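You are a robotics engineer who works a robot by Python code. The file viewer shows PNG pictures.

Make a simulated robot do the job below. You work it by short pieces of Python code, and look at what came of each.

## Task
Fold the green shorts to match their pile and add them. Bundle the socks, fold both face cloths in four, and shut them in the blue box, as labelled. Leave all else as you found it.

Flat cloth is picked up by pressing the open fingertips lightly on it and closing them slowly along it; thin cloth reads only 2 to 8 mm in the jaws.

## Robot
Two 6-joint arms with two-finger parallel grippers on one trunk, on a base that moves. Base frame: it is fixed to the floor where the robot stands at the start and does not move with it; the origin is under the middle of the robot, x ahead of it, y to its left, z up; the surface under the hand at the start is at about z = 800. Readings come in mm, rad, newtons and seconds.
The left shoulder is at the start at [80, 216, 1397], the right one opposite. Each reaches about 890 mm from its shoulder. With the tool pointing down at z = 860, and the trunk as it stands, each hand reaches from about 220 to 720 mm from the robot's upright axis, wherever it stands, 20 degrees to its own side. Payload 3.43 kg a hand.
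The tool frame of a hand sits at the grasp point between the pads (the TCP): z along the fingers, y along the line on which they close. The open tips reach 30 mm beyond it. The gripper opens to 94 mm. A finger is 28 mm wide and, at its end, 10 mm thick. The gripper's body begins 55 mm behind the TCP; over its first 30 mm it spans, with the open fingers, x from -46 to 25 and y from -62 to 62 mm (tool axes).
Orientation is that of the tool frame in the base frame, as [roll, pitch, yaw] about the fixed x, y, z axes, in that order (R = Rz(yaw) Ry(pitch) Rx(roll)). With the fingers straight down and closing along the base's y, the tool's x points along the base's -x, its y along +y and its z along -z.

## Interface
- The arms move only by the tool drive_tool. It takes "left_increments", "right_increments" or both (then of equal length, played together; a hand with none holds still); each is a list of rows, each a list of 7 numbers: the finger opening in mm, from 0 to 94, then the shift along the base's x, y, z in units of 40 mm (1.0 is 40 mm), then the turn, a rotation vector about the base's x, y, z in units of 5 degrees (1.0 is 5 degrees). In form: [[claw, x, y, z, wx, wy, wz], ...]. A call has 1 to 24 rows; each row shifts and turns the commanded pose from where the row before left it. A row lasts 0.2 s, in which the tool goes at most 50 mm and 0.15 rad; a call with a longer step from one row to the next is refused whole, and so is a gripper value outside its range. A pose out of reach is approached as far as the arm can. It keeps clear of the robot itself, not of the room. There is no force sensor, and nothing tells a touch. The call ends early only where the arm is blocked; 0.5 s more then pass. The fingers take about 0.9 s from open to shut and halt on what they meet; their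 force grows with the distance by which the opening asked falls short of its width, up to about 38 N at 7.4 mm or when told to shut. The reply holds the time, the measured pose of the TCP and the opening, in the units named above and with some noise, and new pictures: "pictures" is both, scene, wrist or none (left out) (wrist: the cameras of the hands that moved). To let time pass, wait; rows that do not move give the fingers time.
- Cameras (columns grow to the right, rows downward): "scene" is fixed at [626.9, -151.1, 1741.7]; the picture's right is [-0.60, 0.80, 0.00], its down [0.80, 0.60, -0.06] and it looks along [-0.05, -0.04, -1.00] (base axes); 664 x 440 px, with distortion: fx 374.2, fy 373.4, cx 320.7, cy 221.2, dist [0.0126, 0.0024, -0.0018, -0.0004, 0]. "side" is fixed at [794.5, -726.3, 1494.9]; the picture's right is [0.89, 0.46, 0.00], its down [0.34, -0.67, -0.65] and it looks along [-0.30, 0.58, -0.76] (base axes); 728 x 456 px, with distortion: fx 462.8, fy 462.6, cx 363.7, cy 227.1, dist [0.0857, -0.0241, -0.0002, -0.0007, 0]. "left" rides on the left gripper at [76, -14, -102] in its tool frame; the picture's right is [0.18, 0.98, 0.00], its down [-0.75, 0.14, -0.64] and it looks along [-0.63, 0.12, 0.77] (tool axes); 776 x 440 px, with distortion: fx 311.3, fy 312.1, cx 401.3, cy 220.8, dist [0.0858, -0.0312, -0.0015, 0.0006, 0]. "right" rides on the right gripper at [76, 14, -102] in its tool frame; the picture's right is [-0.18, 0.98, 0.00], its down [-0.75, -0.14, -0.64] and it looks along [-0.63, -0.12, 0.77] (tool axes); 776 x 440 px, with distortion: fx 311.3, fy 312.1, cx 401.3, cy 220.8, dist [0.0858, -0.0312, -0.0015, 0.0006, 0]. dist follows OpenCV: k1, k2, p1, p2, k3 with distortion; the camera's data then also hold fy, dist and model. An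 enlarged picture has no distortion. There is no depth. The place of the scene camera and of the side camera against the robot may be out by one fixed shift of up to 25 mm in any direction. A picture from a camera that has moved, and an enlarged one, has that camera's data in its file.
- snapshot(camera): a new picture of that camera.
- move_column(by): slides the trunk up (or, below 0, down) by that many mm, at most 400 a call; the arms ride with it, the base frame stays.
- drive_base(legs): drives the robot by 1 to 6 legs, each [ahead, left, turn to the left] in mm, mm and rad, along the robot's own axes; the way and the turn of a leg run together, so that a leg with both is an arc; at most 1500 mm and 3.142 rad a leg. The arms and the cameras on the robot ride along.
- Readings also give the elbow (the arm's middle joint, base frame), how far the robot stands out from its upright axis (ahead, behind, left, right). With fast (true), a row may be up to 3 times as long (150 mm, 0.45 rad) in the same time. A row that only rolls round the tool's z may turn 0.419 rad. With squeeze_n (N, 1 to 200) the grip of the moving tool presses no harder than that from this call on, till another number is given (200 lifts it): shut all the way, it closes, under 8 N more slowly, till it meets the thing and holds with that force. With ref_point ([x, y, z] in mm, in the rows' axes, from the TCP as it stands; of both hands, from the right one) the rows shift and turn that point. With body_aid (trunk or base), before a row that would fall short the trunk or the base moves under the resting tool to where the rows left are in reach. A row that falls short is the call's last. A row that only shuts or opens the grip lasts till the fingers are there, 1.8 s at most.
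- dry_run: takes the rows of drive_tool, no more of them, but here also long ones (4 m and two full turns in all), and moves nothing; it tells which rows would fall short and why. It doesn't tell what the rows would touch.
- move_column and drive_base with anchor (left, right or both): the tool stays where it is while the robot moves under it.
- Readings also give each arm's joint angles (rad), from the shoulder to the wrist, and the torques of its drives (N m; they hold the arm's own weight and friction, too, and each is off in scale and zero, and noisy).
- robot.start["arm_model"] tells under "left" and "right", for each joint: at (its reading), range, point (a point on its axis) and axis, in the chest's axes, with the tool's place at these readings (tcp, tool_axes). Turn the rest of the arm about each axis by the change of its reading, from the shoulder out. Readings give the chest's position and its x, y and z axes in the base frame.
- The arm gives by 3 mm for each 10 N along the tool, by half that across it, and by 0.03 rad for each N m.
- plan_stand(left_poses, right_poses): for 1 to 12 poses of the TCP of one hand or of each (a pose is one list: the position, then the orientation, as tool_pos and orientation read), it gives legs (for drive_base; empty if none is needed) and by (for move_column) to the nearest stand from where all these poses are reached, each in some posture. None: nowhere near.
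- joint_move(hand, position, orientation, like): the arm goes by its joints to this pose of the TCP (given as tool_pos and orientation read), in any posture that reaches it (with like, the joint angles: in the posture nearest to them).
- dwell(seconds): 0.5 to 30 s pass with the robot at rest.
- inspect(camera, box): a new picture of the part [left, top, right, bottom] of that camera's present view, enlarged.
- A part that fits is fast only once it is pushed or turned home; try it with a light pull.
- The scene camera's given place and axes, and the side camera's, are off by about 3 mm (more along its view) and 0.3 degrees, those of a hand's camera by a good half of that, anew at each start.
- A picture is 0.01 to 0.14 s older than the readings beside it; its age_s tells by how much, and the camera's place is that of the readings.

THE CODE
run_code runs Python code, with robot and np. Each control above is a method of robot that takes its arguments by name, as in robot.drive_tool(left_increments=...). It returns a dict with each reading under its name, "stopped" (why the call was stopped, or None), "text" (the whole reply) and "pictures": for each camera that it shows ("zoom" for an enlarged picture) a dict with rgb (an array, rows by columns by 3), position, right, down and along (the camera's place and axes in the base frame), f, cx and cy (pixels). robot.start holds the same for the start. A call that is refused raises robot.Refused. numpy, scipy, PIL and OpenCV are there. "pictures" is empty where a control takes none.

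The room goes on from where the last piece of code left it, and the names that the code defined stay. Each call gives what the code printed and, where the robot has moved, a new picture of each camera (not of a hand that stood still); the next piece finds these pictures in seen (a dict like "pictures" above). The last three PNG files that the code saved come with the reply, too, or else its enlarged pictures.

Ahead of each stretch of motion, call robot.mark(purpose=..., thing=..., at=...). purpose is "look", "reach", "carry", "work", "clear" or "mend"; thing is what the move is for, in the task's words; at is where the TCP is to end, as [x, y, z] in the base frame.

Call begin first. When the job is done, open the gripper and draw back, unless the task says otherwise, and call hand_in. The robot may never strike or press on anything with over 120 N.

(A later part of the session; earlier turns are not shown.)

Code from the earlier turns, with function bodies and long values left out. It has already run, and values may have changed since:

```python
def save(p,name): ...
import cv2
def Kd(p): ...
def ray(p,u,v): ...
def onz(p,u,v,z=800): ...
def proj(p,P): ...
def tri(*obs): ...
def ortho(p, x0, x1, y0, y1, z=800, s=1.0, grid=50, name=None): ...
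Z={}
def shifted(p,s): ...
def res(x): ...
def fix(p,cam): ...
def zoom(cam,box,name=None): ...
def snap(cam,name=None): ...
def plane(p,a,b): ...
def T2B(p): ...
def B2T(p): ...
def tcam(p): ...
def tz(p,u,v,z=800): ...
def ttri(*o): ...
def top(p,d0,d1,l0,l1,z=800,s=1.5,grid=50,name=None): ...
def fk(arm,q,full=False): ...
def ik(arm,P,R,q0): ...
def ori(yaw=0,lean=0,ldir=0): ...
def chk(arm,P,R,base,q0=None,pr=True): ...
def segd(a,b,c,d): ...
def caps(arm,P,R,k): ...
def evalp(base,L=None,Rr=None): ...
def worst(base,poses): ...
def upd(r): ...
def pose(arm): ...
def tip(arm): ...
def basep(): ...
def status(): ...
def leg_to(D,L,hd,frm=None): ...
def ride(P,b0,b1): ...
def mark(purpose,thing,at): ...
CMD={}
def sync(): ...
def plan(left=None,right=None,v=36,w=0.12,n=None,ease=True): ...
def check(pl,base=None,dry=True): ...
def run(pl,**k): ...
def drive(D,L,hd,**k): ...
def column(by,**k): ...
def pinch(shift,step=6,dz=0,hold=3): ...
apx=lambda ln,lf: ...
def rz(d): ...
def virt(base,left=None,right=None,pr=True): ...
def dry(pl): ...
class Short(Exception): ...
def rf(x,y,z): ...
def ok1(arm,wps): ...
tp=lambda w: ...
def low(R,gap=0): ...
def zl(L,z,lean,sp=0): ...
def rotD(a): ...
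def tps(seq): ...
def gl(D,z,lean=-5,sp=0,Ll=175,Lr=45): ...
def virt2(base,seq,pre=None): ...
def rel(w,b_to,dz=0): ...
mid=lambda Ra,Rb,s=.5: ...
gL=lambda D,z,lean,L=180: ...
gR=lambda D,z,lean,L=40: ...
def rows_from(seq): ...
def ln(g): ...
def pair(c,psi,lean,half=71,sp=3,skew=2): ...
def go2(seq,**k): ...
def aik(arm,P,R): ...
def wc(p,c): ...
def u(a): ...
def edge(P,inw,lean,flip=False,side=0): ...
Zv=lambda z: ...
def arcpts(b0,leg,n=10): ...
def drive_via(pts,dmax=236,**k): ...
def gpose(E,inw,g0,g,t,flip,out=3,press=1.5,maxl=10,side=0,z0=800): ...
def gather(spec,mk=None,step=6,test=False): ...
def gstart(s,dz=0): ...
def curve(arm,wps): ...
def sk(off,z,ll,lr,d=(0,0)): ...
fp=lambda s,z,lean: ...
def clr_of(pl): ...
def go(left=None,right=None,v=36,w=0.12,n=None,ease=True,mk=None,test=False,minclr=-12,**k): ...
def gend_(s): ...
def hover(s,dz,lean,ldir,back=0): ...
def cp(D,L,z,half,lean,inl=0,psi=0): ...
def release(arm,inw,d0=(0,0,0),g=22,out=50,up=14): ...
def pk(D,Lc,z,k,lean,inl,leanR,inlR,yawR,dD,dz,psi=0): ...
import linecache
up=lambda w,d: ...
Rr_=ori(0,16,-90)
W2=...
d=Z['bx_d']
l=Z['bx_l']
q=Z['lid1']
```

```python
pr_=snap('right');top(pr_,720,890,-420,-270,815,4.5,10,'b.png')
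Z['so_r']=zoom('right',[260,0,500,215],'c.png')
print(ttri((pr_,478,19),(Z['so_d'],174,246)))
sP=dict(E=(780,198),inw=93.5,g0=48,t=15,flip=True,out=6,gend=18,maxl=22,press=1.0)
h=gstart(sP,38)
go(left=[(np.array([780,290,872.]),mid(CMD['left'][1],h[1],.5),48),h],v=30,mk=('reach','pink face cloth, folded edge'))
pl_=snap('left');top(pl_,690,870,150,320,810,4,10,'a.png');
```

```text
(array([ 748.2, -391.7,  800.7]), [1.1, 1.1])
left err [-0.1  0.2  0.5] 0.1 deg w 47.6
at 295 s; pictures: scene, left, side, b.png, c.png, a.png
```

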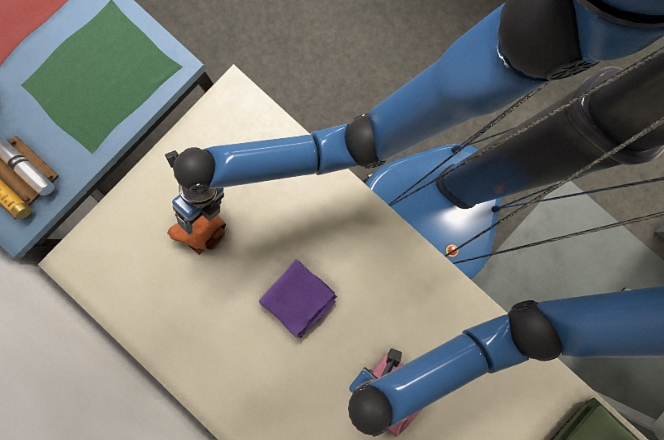

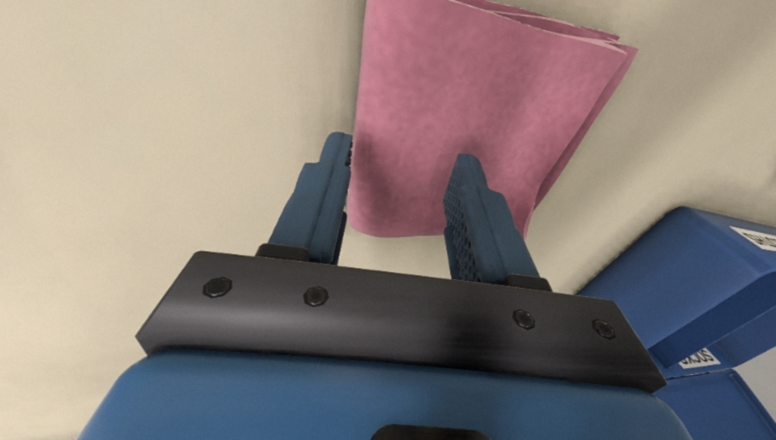

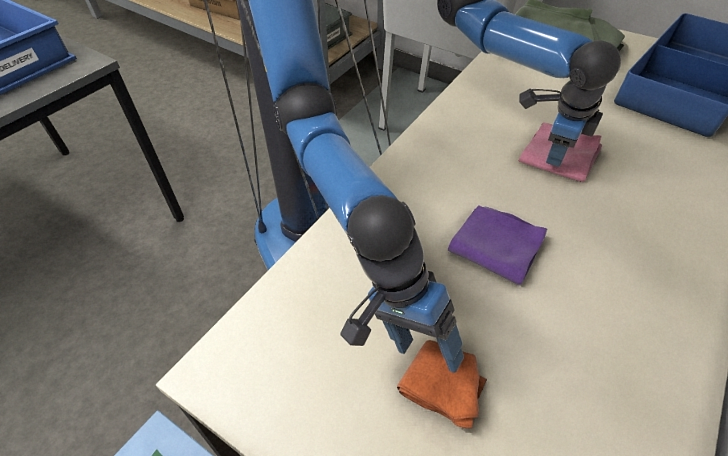

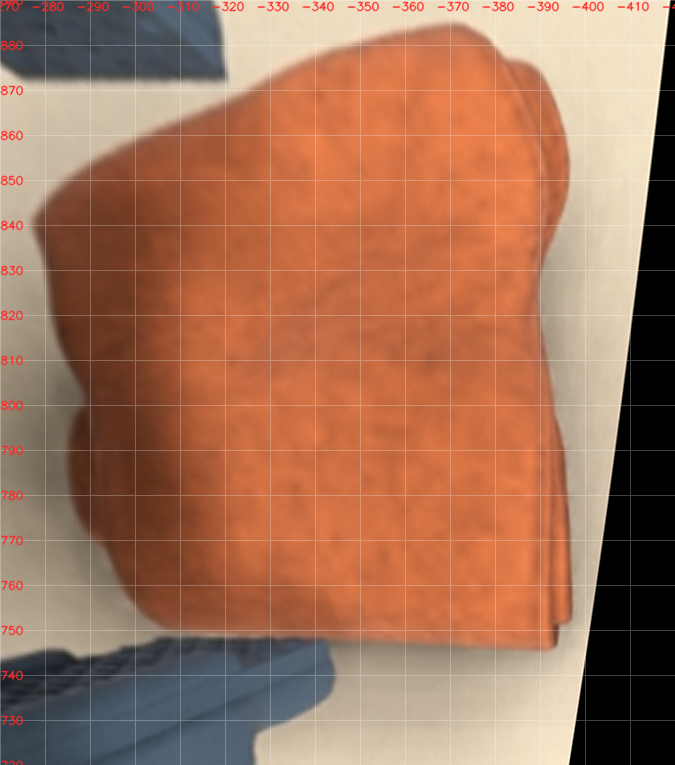

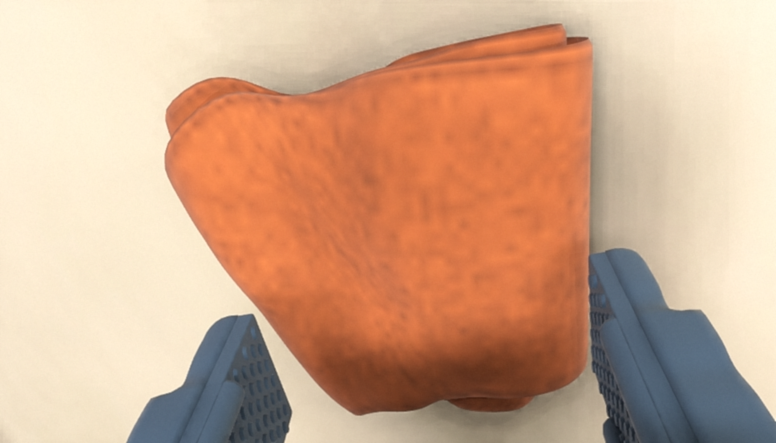

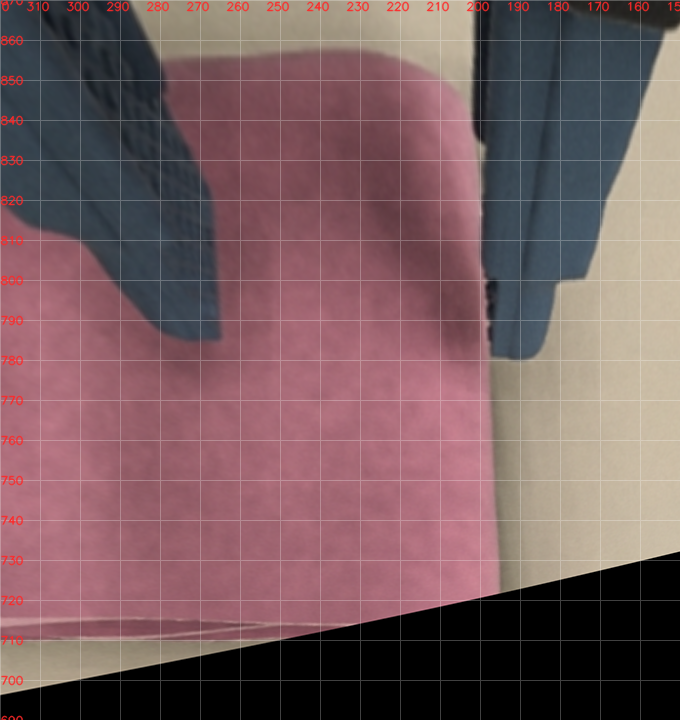

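```python
def sweep(pa,pb,D,L,zs,half=14,s=3):
    out=[]
    for z in zs:
        ims=[]
        for p in(pa,pb):
            im=top(p,D-half,D+half,L-half,L+half,z,s,0).astype(np.float32).sum(2)
            im=cv2.GaussianBlur(im,(0,0),2)-cv2.GaussianBlur(im,(0,0),10);ims.append(im)
        best=cv2.matchTemplate(ims[0],ims[1][6:-6,6:-6],cv2.TM_CCOEFF_NORMED)
        out.append((round(float(best[6,6]),2),round(float(best.max()),2)))
    i=int(np.argmax([o[0] for o in out]));j=int(np.argmax([o[1] for o in out]))
    return zs[i],out[i][0],zs[j],out[j][1]
zs=list(range(804,850,1))
for D_,L_ in[(770,-346),(790,-346),(814,-346),(814,-370),(814,-325),(835,-360)]:
    print(D_,L_,sweep(Z['so_s'],Z['so_d'],D_,L_,zs),sweep(Z['so_s'],Z['so_r'],D_,L_,zs),sweep(Z['so_d'],Z['so_r'],D_,L_,zs))
```

```text
770 -346 (834, 0.29, 838, 0.53) (810, 0.35, 808, 0.39) (804, 0.13, 846, 0.19)
790 -346 (838, 0.46, 836, 0.89) (826, 0.1, 841, 0.67) (821, 0.16, 819, 0.22)
814 -346 (835, 0.41, 833, 0.75) (828, 0.3, 838, 0.34) (806, 0.14, 817, 0.27)
814 -370 (827, 0.28, 835, 0.85) (835, 0.34, 836, 0.51) (838, 0.4, 839, 0.42)
814 -325 (843, 0.49, 842, 0.83) (812, 0.19, 823, 0.39) (832, 0.13, 815, 0.25)
835 -360 (840, 0.41, 839, 0.64) (823, 0.21, 843, 0.38) (804, 0.12, 804, 0.3)
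at 295 s; pictures: none, as the robot has not moved
```

```python
sS=dict(E=(748,-347),inw=2,g0=74,t=28,flip=False,out=6,gend=32,maxl=30,press=0)
sP.update(E=(781,198),press=0.6)
go(left=[gstart(sP)],right=[gstart(sS)],v=16,mk=('reach','pink face cloth and socks','left'))
gather({'left':sP,'right':sS},mk=('work','pinch the pink face cloth and the socks'),step=7)
status()
Z['a']=zoom('left',[260,0,560,240],'a.png');Z['b']=zoom('right',[220,0,560,260],'b.png');Z['c']=zoom('side',[350,290,520,440],'c.png')
```

```text
left err [-0.4  0.4  1.8] 0.1 deg w 47.6
right err [-0.3 -0.7  1.7] 0.3 deg w 71.2
left err [ 0.3 -0.8  5.5] 0.3 deg w 10.8
right err [-1.  -0.8  1.3] 0.4 deg w 14.0
left tip [779.4 230.2 812.4] dir [-0.02  0.38 -0.93] x [-1.   -0.06 -0.  ] w 10.8 q [-0.42  0.53  1.02 -0.35 -1.73  0.46] tq [9.84 4.76 0.06]
right tip [ 799.2 -345.9  815.4] dir [ 0.51  0.02 -0.86] x [ 0.04 -1.   -0.  ] w 14.0 q [ 0.63  0.34  1.29  0.34 -1.22 -2.29] tq [15.29  5.99  0.05]
base [ 217.2  146.5   -0.3 1365.3] clock 299.7
at 300 s; pictures: scene, right, left, side, a.png, b.png, c.png
```

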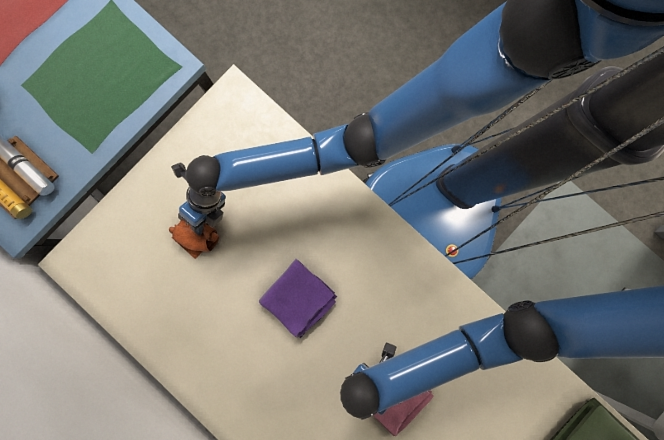

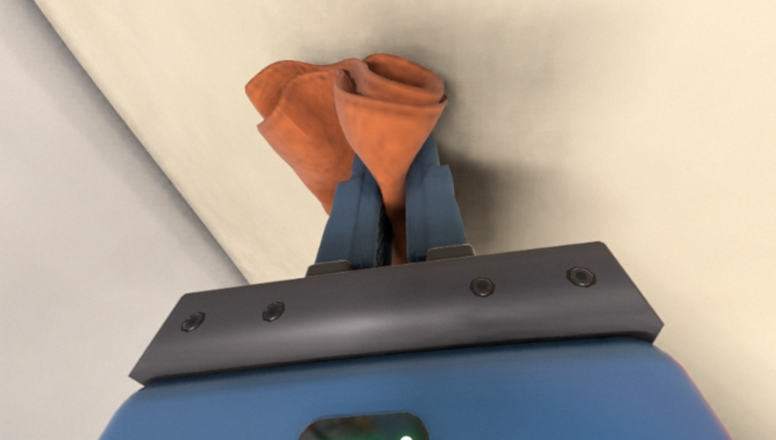

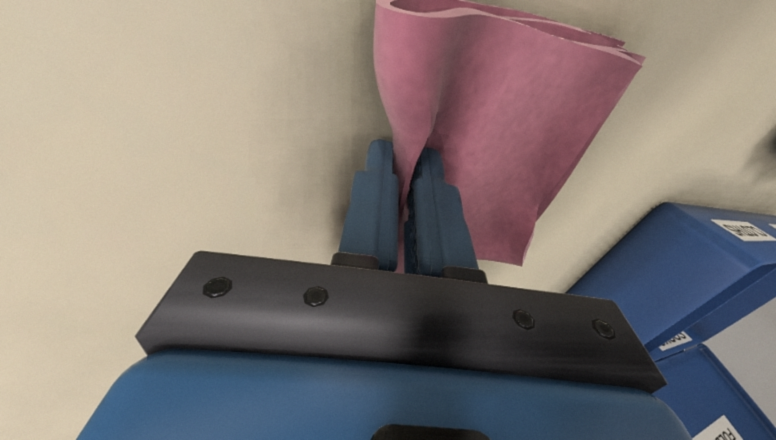

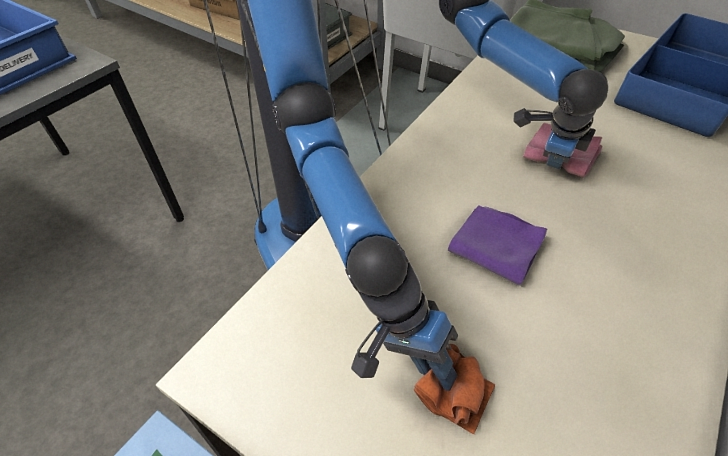

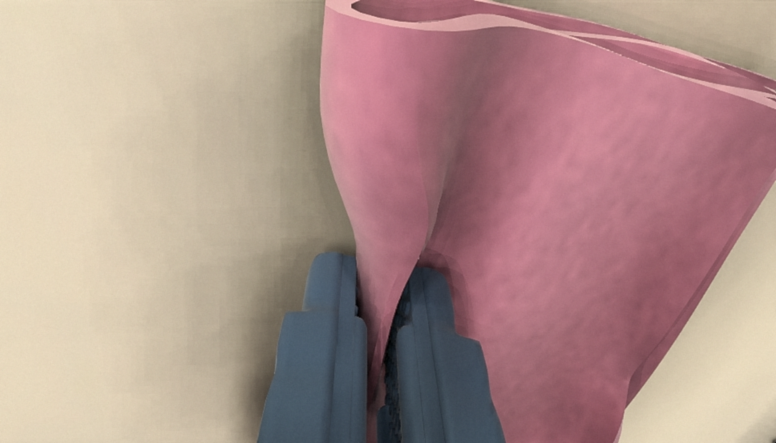

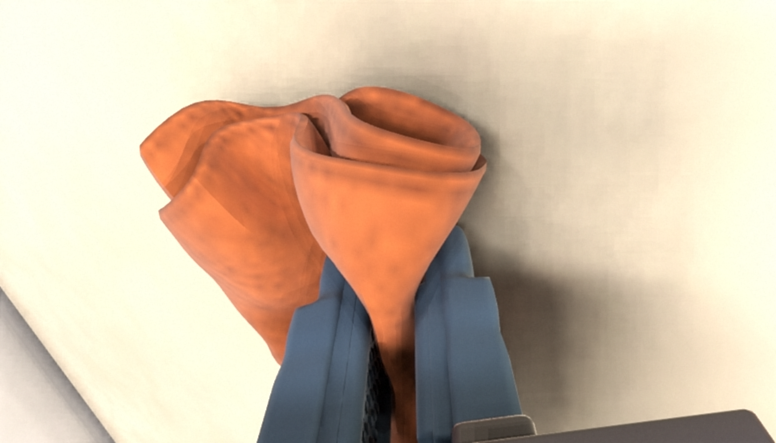

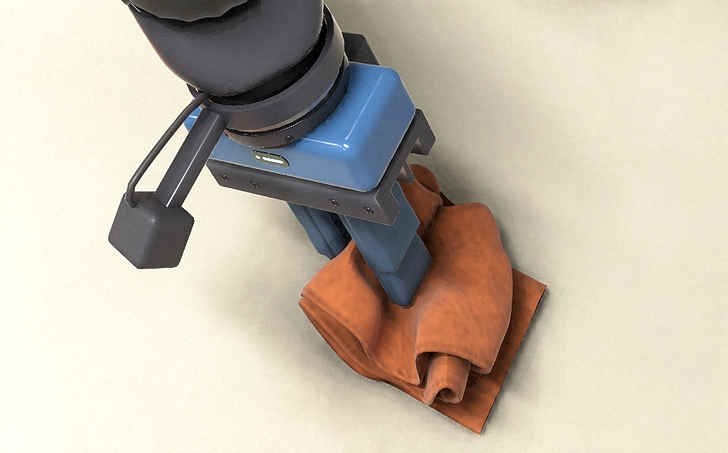

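```python
BO=np.array([829,534,0.]);BA=-7.3
def bx(a,b,z): return BO+a*u(BA)+b*u(BA+90)+Zv(z)
def bpose(a,b,z,lean,flip=True,claw=0,side=0,turn=0): return edge(bx(a,b,z),BA+turn,lean,flip,side)+(claw,)
CL=[bpose(130,92,990,44),bpose(138,92,925,38),bpose(126,92,890,32),bpose(104,92,855,22),bpose(84,92,826,12),bpose(62,92,835,10),bpose(58,92,900,20)]
SO=[bpose(100,275,990,44,False),bpose(110,275,900,34,False),bpose(105,275,835,22,False),bpose(85,275,900,26,False)]
res=[]
for Lb in(440,480,520,560,580):
  for hd in(-10,0,5,10,15,20,25,30):
    for ch in(1200,1240,1280,1320,1365):
        B=(224,Lb,hd,ch)
        ml=min(min(evalp(B,tp(w)).values()) for w in CL)
        mr=min(min(evalp(B,None,tp(w)).values()) for w in SO)
        mc=min(min(evalp(B,None,tp(w)).values()) for w in CL)
        res.append((min(ml,mr),ml,mr,mc,B))
res.sort(key=lambda x:-x[0])
for x in res[:6]: print(np.round(x[:4]),x[4])
res.sort(key=lambda x:-x[1]);print('left');[print(np.round(x[:4]),x[4]) for x in res[:5]]
res.sort(key=lambda x:-x[2]);print('right socks');[print(np.round(x[:4]),x[4]) for x in res[:5]]
res.sort(key=lambda x:-x[3]);print('right cloth');[print(np.round(x[:4]),x[4]) for x in res[:5]];
```

```text
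[ 1. 11.  1.  4.] (224, 580, 15, 1200)
[-3. -3.  9. -2.] (224, 560, 20, 1200)
[-8. -8. 21. -4.] (224, 580, 20, 1200)
[-8.  1. -8. 22.] (224, 580, 15, 1240)
[-11.  16. -11.   7.] (224, 560, 15, 1200)
[-13. -13.  -1.  17.] (224, 560, 20, 1240)
left
[-124.   66. -124.  -33.] (224, 580, -10, 1320)
[-224.   65. -224. -112.] (224, 440, -10, 1365)
[-136.   64. -136.  -40.] (224, 560, -10, 1320)
[-199.   63. -199.  -92.] (224, 480, -10, 1365)
[-159.   61. -159.  -57.] (224, 520, -10, 1320)
right socks
[-54. -54.  49.   2.] (224, 580, 30, 1240)
[-40. -40.  48. -16.] (224, 560, 30, 1200)
[-45. -45.  46. -18.] (224, 580, 30, 1200)
[-27. -27.  40. -12.] (224, 580, 25, 1200)
[-49. -49.  37.   4.] (224, 560, 30, 1240)
right cloth
[-78. -78. -16.  72.] (224, 580, 25, 1365)
[-90. -90.  -9.  70.] (224, 560, 30, 1365)
[-95. -95.   2.  69.] (224, 580, 30, 1365)
[-83. -83. -33.  66.] (224, 520, 30, 1365)
[-73. -73. -27.  65.] (224, 560, 25, 1365)
at 300 s; pictures: none, as the robot has not moved
```

```python
def detail(B,arm,ws):
    Rb=rz(B[2]);o=np.array([B[0],B[1],B[3]],float)
    for w in ws:
        P,R=tp(w);k=aik(arm,Rb.T@(P-o),Rb.T@R)
        print('  ',np.round(w[0]),'reach %d q6 %d az %d'%(k['reach'],k['q6']*200,k['az']*200),'E',np.round(Rb@k['E']+o))
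for B in[(224,540,0,1270),(224,560,0,1240)]:
    print(B);detail(B,'left',CL)
for B in[(224,575,28,1270),(224,575,28,1240)]:
    print(B);detail(B,'right',SO)
```

```text
(224, 540, 0, 1270)
   [970. 609. 990.] reach 152 q6 111 az 132 E [539. 697. 999.]
   [978. 608. 925.] reach 115 q6 126 az 133 E [ 542.  697. 1001.]
   [966. 609. 890.] reach 101 q6 119 az 133 E [ 543.  698. 1002.]
   [944. 612. 855.] reach 82 q6 100 az 134 E [ 552.  696. 1010.]
   [924. 615. 826.] reach 58 q6 85 az 135 E [ 566.  694. 1025.]
   [902. 617. 835.] reach 75 q6 65 az 134 E [ 555.  696. 1013.]
   [898. 618. 900.] reach 133 q6 51 az 132 E [534. 699. 993.]
(224, 560, 0, 1240)
   [970. 609. 990.] reach 153 q6 99 az 125 E [551. 704. 983.]
   [978. 608. 925.] reach 118 q6 113 az 126 E [552. 706. 983.]
   [966. 609. 890.] reach 105 q6 106 az 126 E [552. 706. 983.]
   [944. 612. 855.] reach 86 q6 87 az 127 E [559. 705. 990.]
   [924. 615. 826.] reach 63 q6 72 az 128 E [ 571.  703. 1003.]
   [902. 617. 835.] reach 80 q6 51 az 127 E [562. 705. 993.]
   [898. 618. 900.] reach 135 q6 38 az 125 E [544. 707. 976.]
(224, 575, 28, 1270)
   [963. 794. 990.] reach 108 q6 88 az 125 E [ 591.  612. 1028.]
   [973. 793. 900.] reach 67 q6 108 az 136 E [ 605.  604. 1034.]
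   [968. 793. 835.] reach 29 q6 122 az 145 E [ 630.  607. 1061.]
   [948. 796. 900.] reach 69 q6 82 az 137 E [ 610.  606. 1040.]
(224, 575, 28, 1240)
   [963. 794. 990.] reach 113 q6 76 az 125 E [ 598.  618. 1009.]
   [973. 793. 900.] reach 74 q6 94 az 136 E [ 609.  607. 1011.]
   [968. 793. 835.] reach 38 q6 105 az 145 E [ 630.  607. 1032.]
   [948. 796. 900.] reach 76 q6 68 az 137 E [ 614.  610. 1017.]
at 300 s; pictures: none, as the robot has not moved
```

```python
S1=(224,530,0,1265)
cL=rel(bpose(122,92,992,46),S1,100)
Lw=[edge((780,250,860),93.5,28,True)+(0,),edge((785,280,935),85,32,True)+(0,),edge((870,270,1030),40,42,True)+(0,),cL]
cR=edge((905,-40,1085),-25,44,False)+(0,)
Rw=[edge((808,-342,860),2,30,False)+(0,),edge((815,-310,925),0,32,False)+(0,),edge((860,-180,1020),-12,40,False)+(0,),cR]
print(cL[0],[worst(basep(),tps([(a,b)])) for a,b in zip(Lw,Rw)][-2:])
go(left=Lw,right=Rw,v=30,mk=('carry','pink face cloth and socks','left'))
status()
Z['a']=zoom('side',[470,0,728,220],'a.png')
```

```text
[ 955.24963069  222.82418507 1092.        ] [(np.float64(57.3284091383448), {'lreach': 167, 'lq6': 57, 'laz': 101, 'lelb': 183, 'rreach': 196, 'rq6': 94, 'raz': 218, 'relb': 153, 'clr': 183}), (np.float64(72.89244165168172), {'lreach': 168, 'lq6': 111, 'laz': 135, 'lelb': 205, 'rreach': 199, 'rq6': 72, 'raz': 138, 'relb': 188, 'clr': 82})]
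{'lreach': 51, 'lq6': -2, 'laz': 96, 'lelb': 181, 'rreach': 93, 'rq6': 72, 'raz': 138, 'relb': 151, 'clr': 82} left hand would fall short: row 6 (row 6: joint 5 at its end (1 is at the shoulder); short by 5.0 mm and 0.0 rad; another posture of the arm reaches the last pose; with body_aid the robot looks for a place from which the rows are in reach)
Traceback (most recent call last):
  File "code142", line 7, in <module>
    go(left=Lw,right=Rw,v=30,mk=('carry','pink face cloth and socks','left'))
    ~~^^^^^^^^^^^^^^^^^^^^^^^^^^^^^^^^^^^^^^^^^^^^^^^^^^^^^^^^^^^^^^^^^^^^^^^
  File "code80", line 10, in go
    if not ok and not test: raise Short()
                            ^^^^^^^^^^^^^
Short
at 300 s; pictures: scene, side
```

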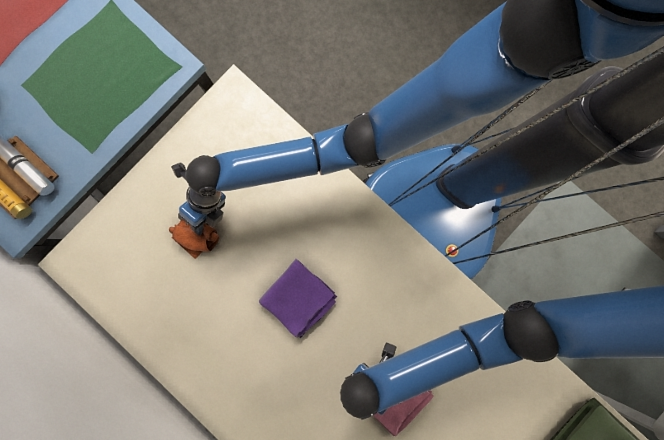

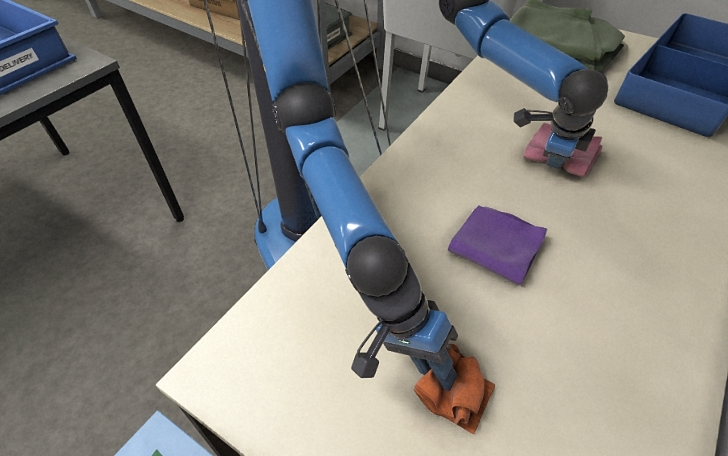

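```python
Lw=[edge((786,250,860),90,27,True)+(0,),edge((812,272,925),66,32,True)+(0,),edge((885,262,1025),28,42,True)+(0,),cL]
go(left=Lw,right=Rw,v=30,mk=('carry','pink face cloth and socks','left'))
status()
Z['a']=zoom('side',[470,0,728,220],'a.png')
```

```text
left err [0.9 0.4 0.3] 0.2 deg w 8.8
right err [-0.  -0.6 -0.9] 0.3 deg w 13.6
left tip [ 956.1  223.2 1092.3] dir [ 0.71 -0.09 -0.69] x [0.13 0.99 0.  ] w 8.8 q [-0.23  0.59  1.66 -0.07 -1.45 -1.49] tq [15.72  8.83  0.8 ]
right tip [ 905.   -40.5 1084.1] dir [ 0.63 -0.29 -0.72] x [-0.42 -0.91  0.  ] w 13.6 q [-0.22  0.51  1.8  -0.43 -1.64 -1.11] tq [20.51  6.72  0.8 ]
base [ 219.1  146.4   -0.3 1365.2] clock 304.3
at 304 s; pictures: scene, right, left, side, a.png
```

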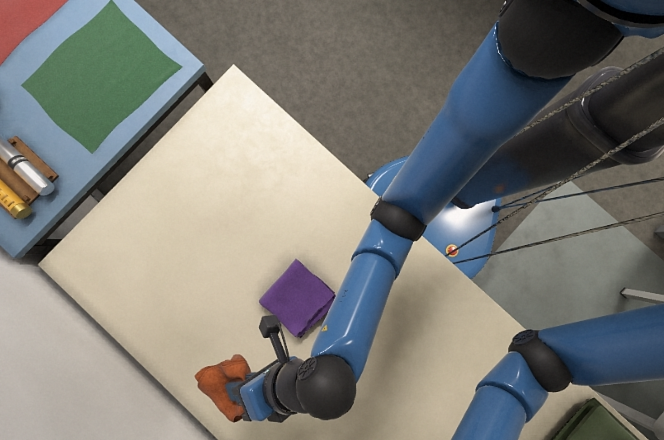

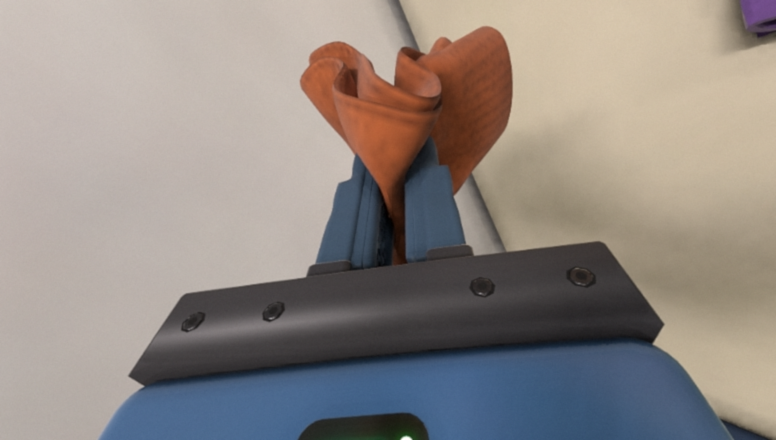

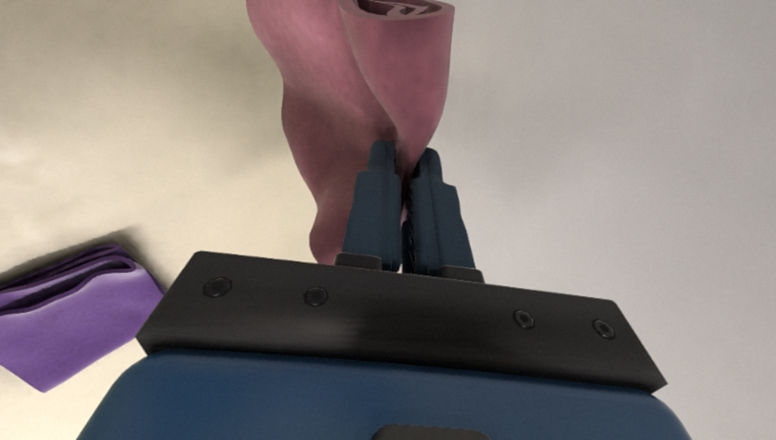

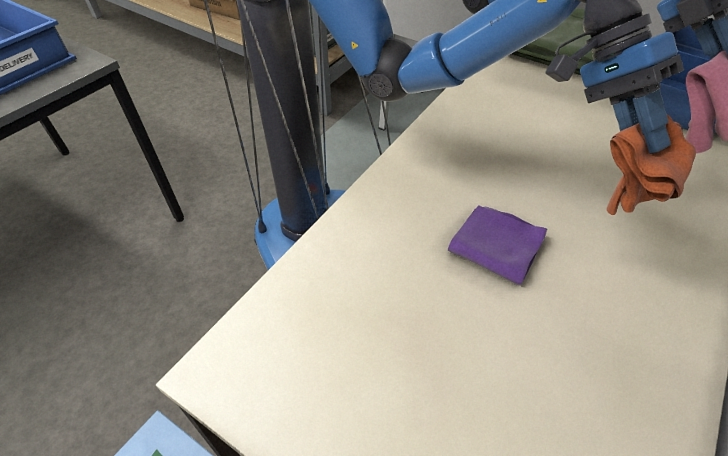

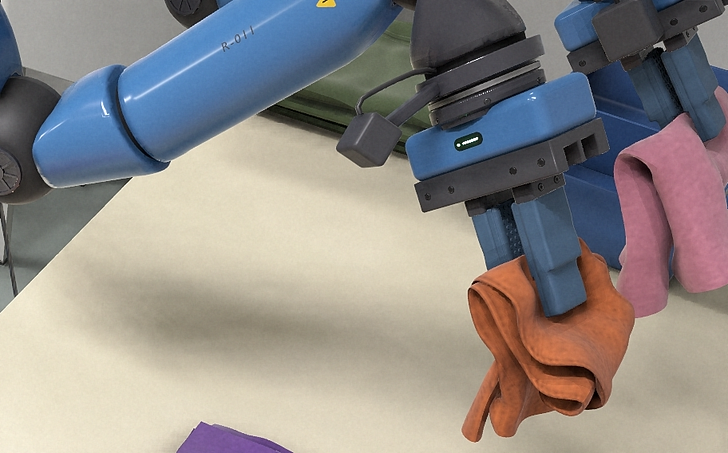

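```python
Z['a']=zoom('side',[650,0,728,170],'a.png');Z['b']=zoom('left',[220,0,500,280],'b.png');Z['c']=zoom('side',[590,100,728,230],'c.png')
```

```text
at 305 s; pictures: a.png, b.png, c.png
```

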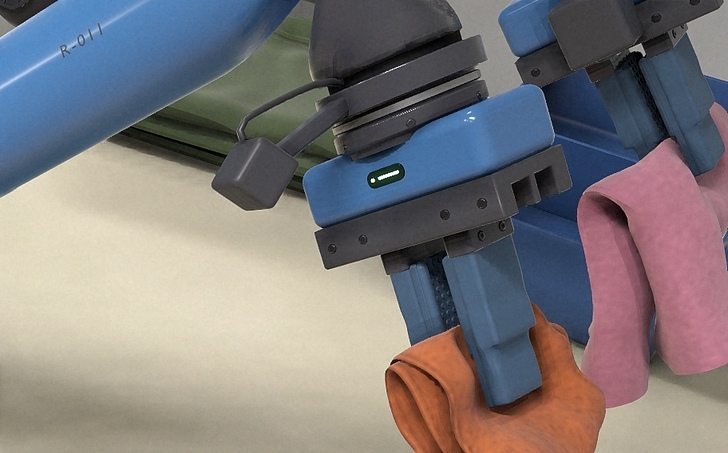

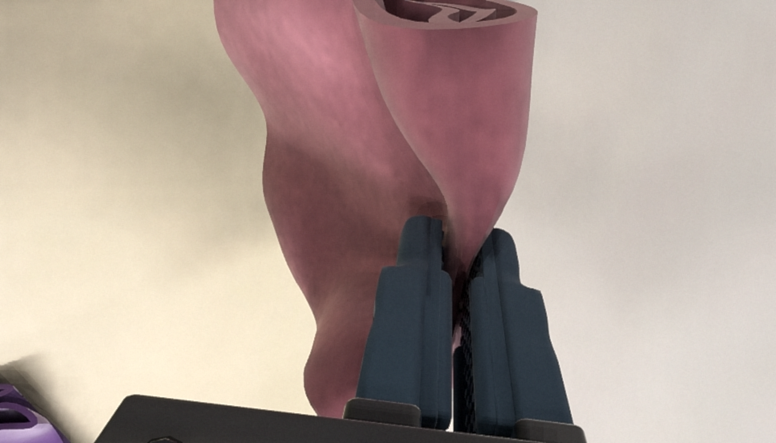

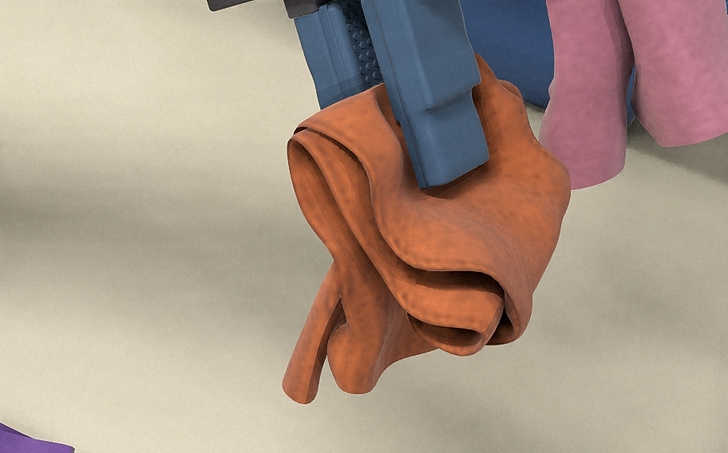

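```python
def ray(p,uu,vv):
    A=tz(p,uu,vv,800);C=B2T(p['position']);return C,(A-C)/np.linalg.norm(A-C)
def onplane(p,uu,vv,P0,n):
    C,d_=ray(p,uu,vv);return C+d_*((np.array(P0)-C)@n)/(d_@n)
T=tip('left');nb=u(BA+90)
def tobox(P): return np.array([(P-BO)@u(BA),(P-BO)@nb,P[2]])
for nm,(uu,vv) in dict(low=(615,407),low2=(648,395),up=(690,375),spine=(590,195)).items():
    P=onplane(Z['a'],uu,vv,T-68*nb,nb);print(nm,(tobox(P)-tobox(T)).round())
for nm,(uu,vv,o) in dict(l0=(215,5,45),l1=(265,160,0),l2=(305,375,-65)).items():
    P=onplane(Z['b'],uu,vv,T+Zv(-100),Zv(1));print(nm,(tobox(P)-tobox(T)).round())
```

```text
Traceback (most recent call last):
  File "code145", line 2, in ray
    A=tz(p,uu,vv,800);C=B2T(p['position']);return C,(A-C)/np.linalg.norm(A-C)
  File "code10", line 10, in tz
    def tz(p,u,v,z=800): return B2T(onz(p,u,v,z)).round(1)
                                    ~~~^^^^^^^^^
  File "code2", line 14, in onz
    o,r=ray(p,u,v); return o+r*(z-o[2])/r[2]
        ~~~^^^^^^^
  File "code145", line 2, in ray
    A=tz(p,uu,vv,800);C=B2T(p['position']);return C,(A-C)/np.linalg.norm(A-C)
RecursionError: maximum recursion depth exceeded
at 305 s; pictures: none, as the robot has not moved
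```

```python
import ast
found=None
for n in range(1,145):
    t=''.join(linecache.getlines('code%d'%n))
    if 'def ray(' in t:
        for nd in ast.parse(t).body:
            if isinstance(nd,ast.FunctionDef) and nd.name=='ray': found=ast.get_source_segment(t,nd)
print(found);exec(found,globals())
def tray(p,uu,vv):
    A=B2T(onz(p,uu,vv,800));C=B2T(p['position']);return C,(A-C)/np.linalg.norm(A-C)
def onplane(p,uu,vv,P0,n):
    C,d_=tray(p,uu,vv);return C+d_*((np.array(P0)-C)@n)/(d_@n)
for nm,(uu,vv) in dict(low=(615,407),low2=(648,395),up=(690,375),spine=(590,195)).items():
    P=onplane(Z['a'],uu,vv,T-68*nb,nb);print(nm,(tobox(P)-tobox(T)).round())
for nm,(uu,vv,o) in dict(l0=(215,5,45),l1=(265,160,0),l2=(305,375,-65)).items():
    P=onplane(Z['b'],uu,vv,T+Zv(-100),Zv(1));print(nm,(tobox(P)-tobox(T)).round())
```

```text
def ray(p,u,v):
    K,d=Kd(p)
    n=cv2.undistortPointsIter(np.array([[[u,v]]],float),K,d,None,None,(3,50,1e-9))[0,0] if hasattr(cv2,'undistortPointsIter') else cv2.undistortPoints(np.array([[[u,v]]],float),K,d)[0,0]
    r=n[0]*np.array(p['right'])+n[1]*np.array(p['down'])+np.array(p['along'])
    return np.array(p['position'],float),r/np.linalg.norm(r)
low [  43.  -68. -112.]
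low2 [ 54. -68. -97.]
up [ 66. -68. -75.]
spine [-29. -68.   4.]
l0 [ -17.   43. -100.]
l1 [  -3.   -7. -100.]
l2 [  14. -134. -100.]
at 305 s; pictures: none, as the robot has not moved
```

```python
mark('carry','pink face cloth to the CLOTHS compartment',tp(bpose(122,92,992,46))[0])
r=drive_via([(223,530,0)]);print(r['stopped'],basep())
Z['d_l0']=snap('left');Z['d_r0']=snap('right')
r=column(S1[3]-basep()[3]);print(r['stopped'])
status()
Z['a']=zoom('side',[590,0,728,145],'a.png')
```

```text
max D 223.0 min D 219.0
None [ 223.97230548  529.29063507   -0.30388033 1365.2       ]
None
left tip [960.4 609.4 992.1] dir [ 0.71 -0.09 -0.69] x [0.13 0.99 0.  ] w 8.8 q [-0.23  0.59  1.66 -0.08 -1.45 -1.49] tq [15.38  8.62  0.99]
right tip [909.3 345.6 984.4] dir [ 0.63 -0.29 -0.72] x [-0.42 -0.91  0.  ] w 13.6 q [-0.22  0.51  1.8  -0.43 -1.65 -1.11] tq [19.46  7.32  0.94]
base [ 223.6  532.5   -0.3 1265.5] clock 309.7
at 310 s; pictures: scene, right, left, side, a.png
```

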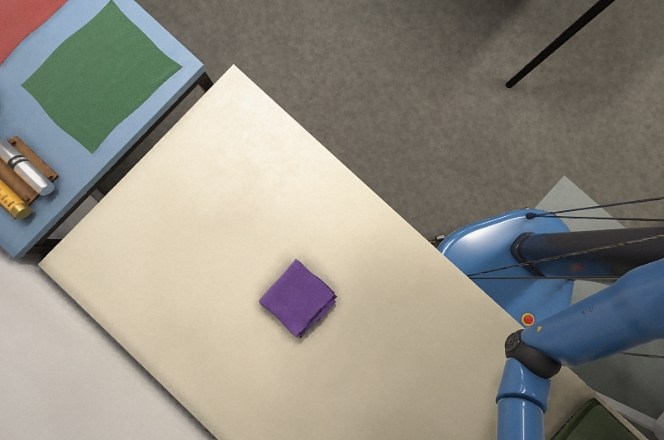

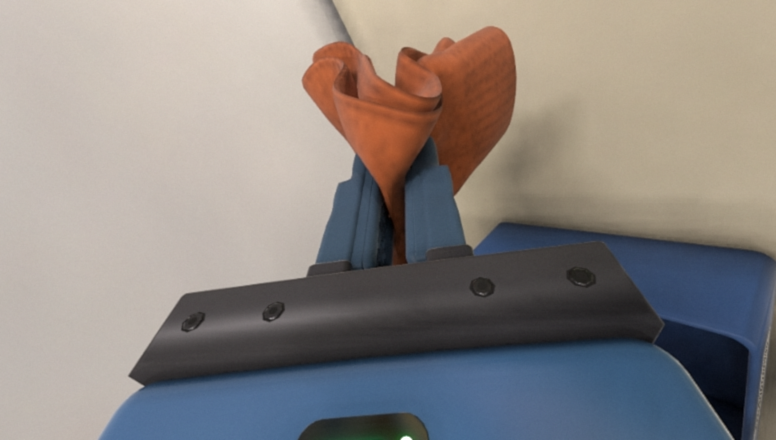

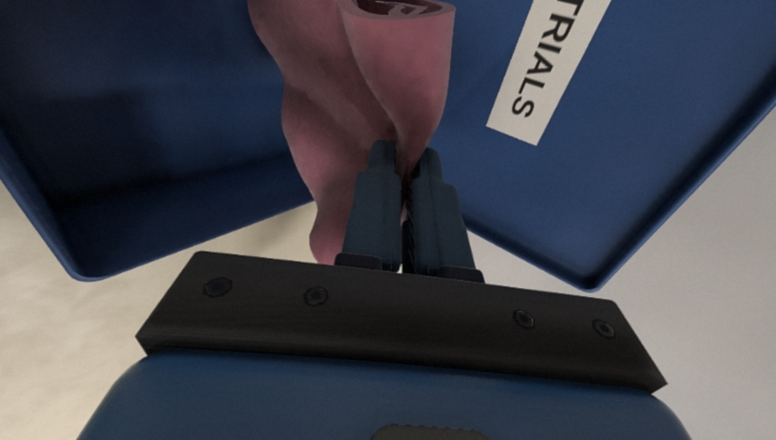

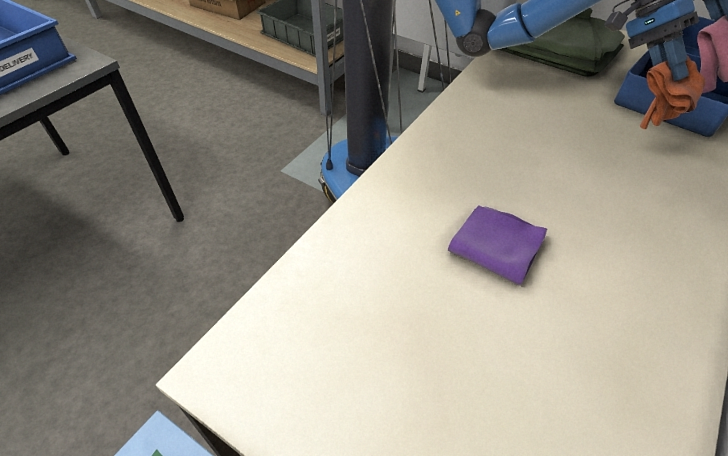

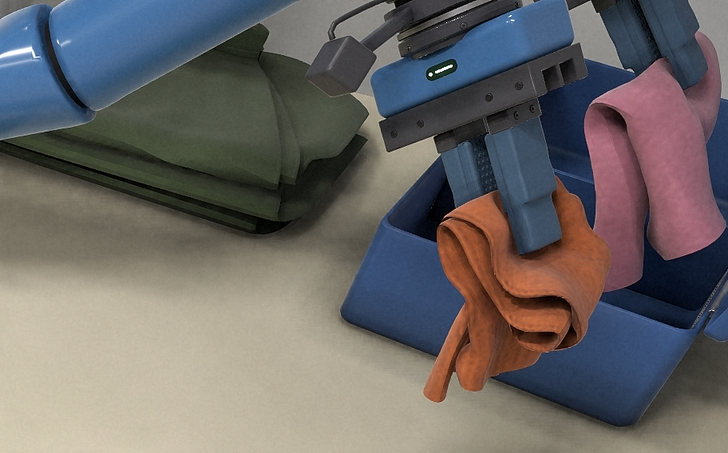

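```python
Z['d_l1']=snap('left');Z['d_r1']=snap('right')
def bright(p,g=1.8):
    q=dict(p);q['rgb']=(255*(p['rgb']/255.)**(1/g)).astype(np.uint8);return q
save(bright(Z['d_l0']),'a.png');save(bright(Z['d_l1']),'b.png')
top(bright(Z['d_l1']),800,1100,480,760,880,3,20,'c.png');
```

```text
at 311 s; pictures: a.png, b.png, c.png
```

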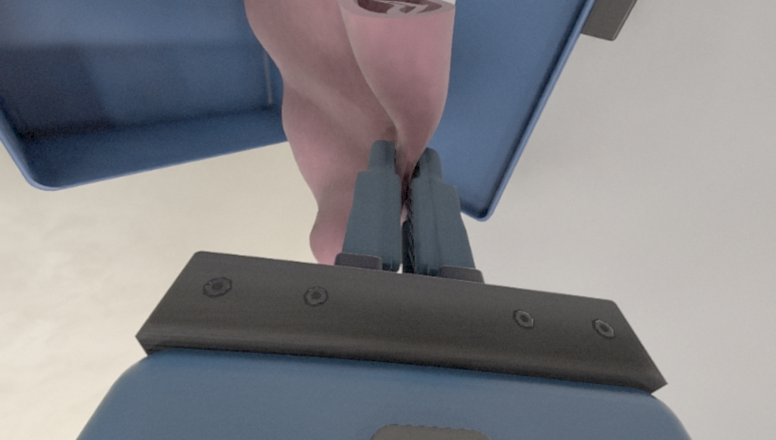

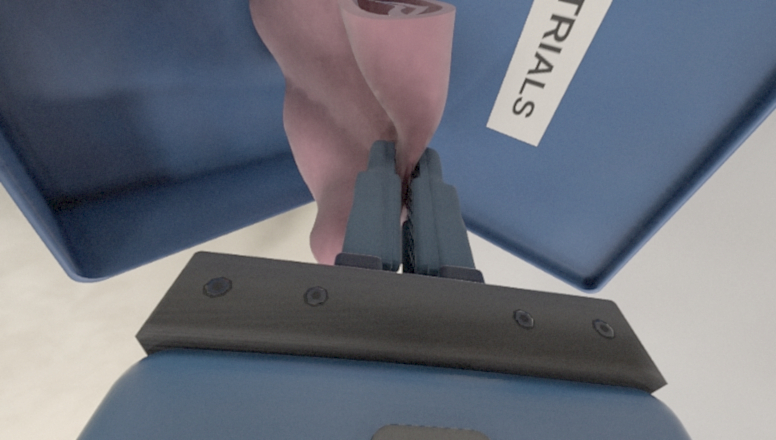

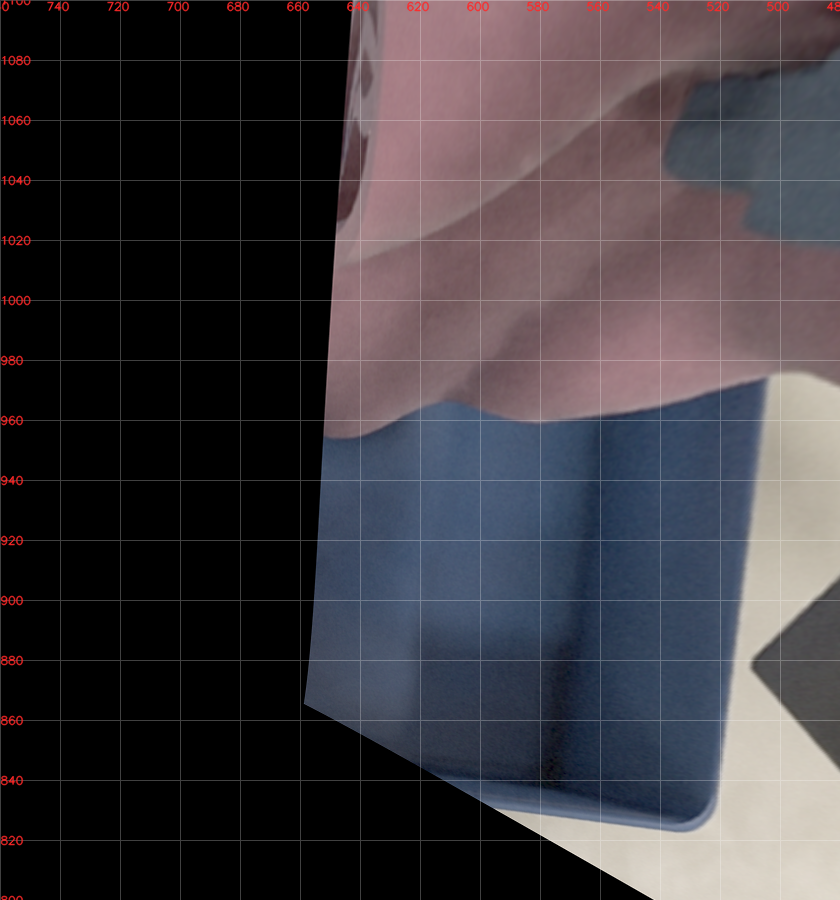

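```python
A0,A1=Z['d_l0'],Z['d_l1']
print('rim FR',ttri((A0,42,189),(A1,82,281)),ttri((A0,42,189),(A1,82,281),(Z['bx_d'],383,223)))
# right rim line at several heights from both views
for z in(880,886,892,898):
    a=[tz(A0,150,170.5,z),tz(A0,280,143,z)];b=[tz(A1,150,260,z),tz(A1,305,205,z)]
    print(z,[tobox(p).round(1)[:2] for p in a+b],[tobox(tz(A0,10,150,z)).round(1)[:2],tobox(tz(A1,20,208,z)).round(1)[:2]])
print('lid corner',ttri((A0,484,220),(A1,592,291)),ttri((A0,484,220),(A1,592,291),(Z['lid1'],90,163)))
print('tab',ttri((A0,611,40),(Z['lid1'],50,258)),ttri((A0,584,34),(Z['lid1'],90,252)))
print('lid L corner',onplane(Z['lid1'],97,345,bx(0,367,0),nb))
```

```text
rim FR (array([825.2, 526.2, 879.3]), [0.3, 0.3]) (array([828.6, 530.4, 885. ]), [2.4, 2.7, 4.8])
880 [array([ 58.6, -11.2]), array([173.3, -11.1]), array([ 27.5, -10.4]), array([138. , -12.5])] [array([-5.4, 23.3]), array([-6. , 46.5])]
886 [array([57.7, -7.6]), array([170. ,  -7.5]), array([27.1, -4.8]), array([134.2,  -6.8])] [array([-5. , 26.2]), array([-5.2, 50.3])]
892 [array([56.9, -4. ]), array([166.8,  -3.8]), array([26.8,  0.7]), array([130.4,  -1.2])] [array([-4.5, 29.2]), array([-4.5, 54.1])]
898 [array([56. , -0.4]), array([163.7,  -0.2]), array([26.4,  6.3]), array([126.6,   4.4])] [array([-4.1, 32. ]), array([-3.9, 57.9])]
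lid corner (array([1080.9,  496.4, 1095.1]), [0.5, 0.5]) (array([1088.3,  489.9, 1095.5]), [3.0, 0.4, 2.6])
tab (array([1112.2,  644.3, 1117.3]), [2.6, 2.6]) (array([1108.1,  644.5, 1100.1]), [0.5, 0.5])
lid L corner [1132.07651743  865.17405122 1100.85705227]
at 311 s; pictures: none, as the robot has not moved
```

```python
BO=np.array([821.9,523.3,0.])
print(tobox(tip('left')))
def bodyclr(w):
    P,R=tp(w[:2]);m=1e9
    for zz in(-55,-70,-85):
        for yy in np.linspace(-62,62,15):
            for xx in(-46,-10,25):
                q=tobox(P+R@np.array([xx,yy,zz]))
                m=min(m,np.hypot(max(abs(q[0]-2)-2,0),max(q[2]-880,0)))
    return round(m)
LD=[bpose(140,93,950,48),bpose(144,93,912,47),bpose(118,93,878,39),bpose(94,93,848,25),bpose(82,93,823,12)]
print([bodyclr(w) for w in LD])
go(left=LD,v=20,mk=('carry','pink face cloth into the CLOTHS compartment'))
status()
Z['a']=zoom('side',[610,0,728,140],'a.png');save(bright(snap('left')),'b.png')
```

```text
[126.42589096 102.99873536 992.09794945]
[87, 57, 28, 19, 13]
left err [ 0.8 -0.5  5.1] 0.4 deg w 8.8
left tip [916.1 604.6 828.1] dir [ 0.21 -0.03 -0.98] x [0.13 0.99 0.  ] w 8.8 q [-0.23  0.7   1.13 -0.03 -1.61 -1.47] tq [11.66  4.18 -0.74]
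right tip [908.7 345.7 984.4] dir [ 0.63 -0.29 -0.72] x [-0.42 -0.91  0.  ] w 13.6 q [-0.22  0.51  1.8  -0.43 -1.65 -1.11] tq [19.14  7.38  0.76]
base [ 222.9  532.4   -0.3 1265.6] clock 314.5
at 314 s; pictures: scene, left, side, a.png, b.png
```

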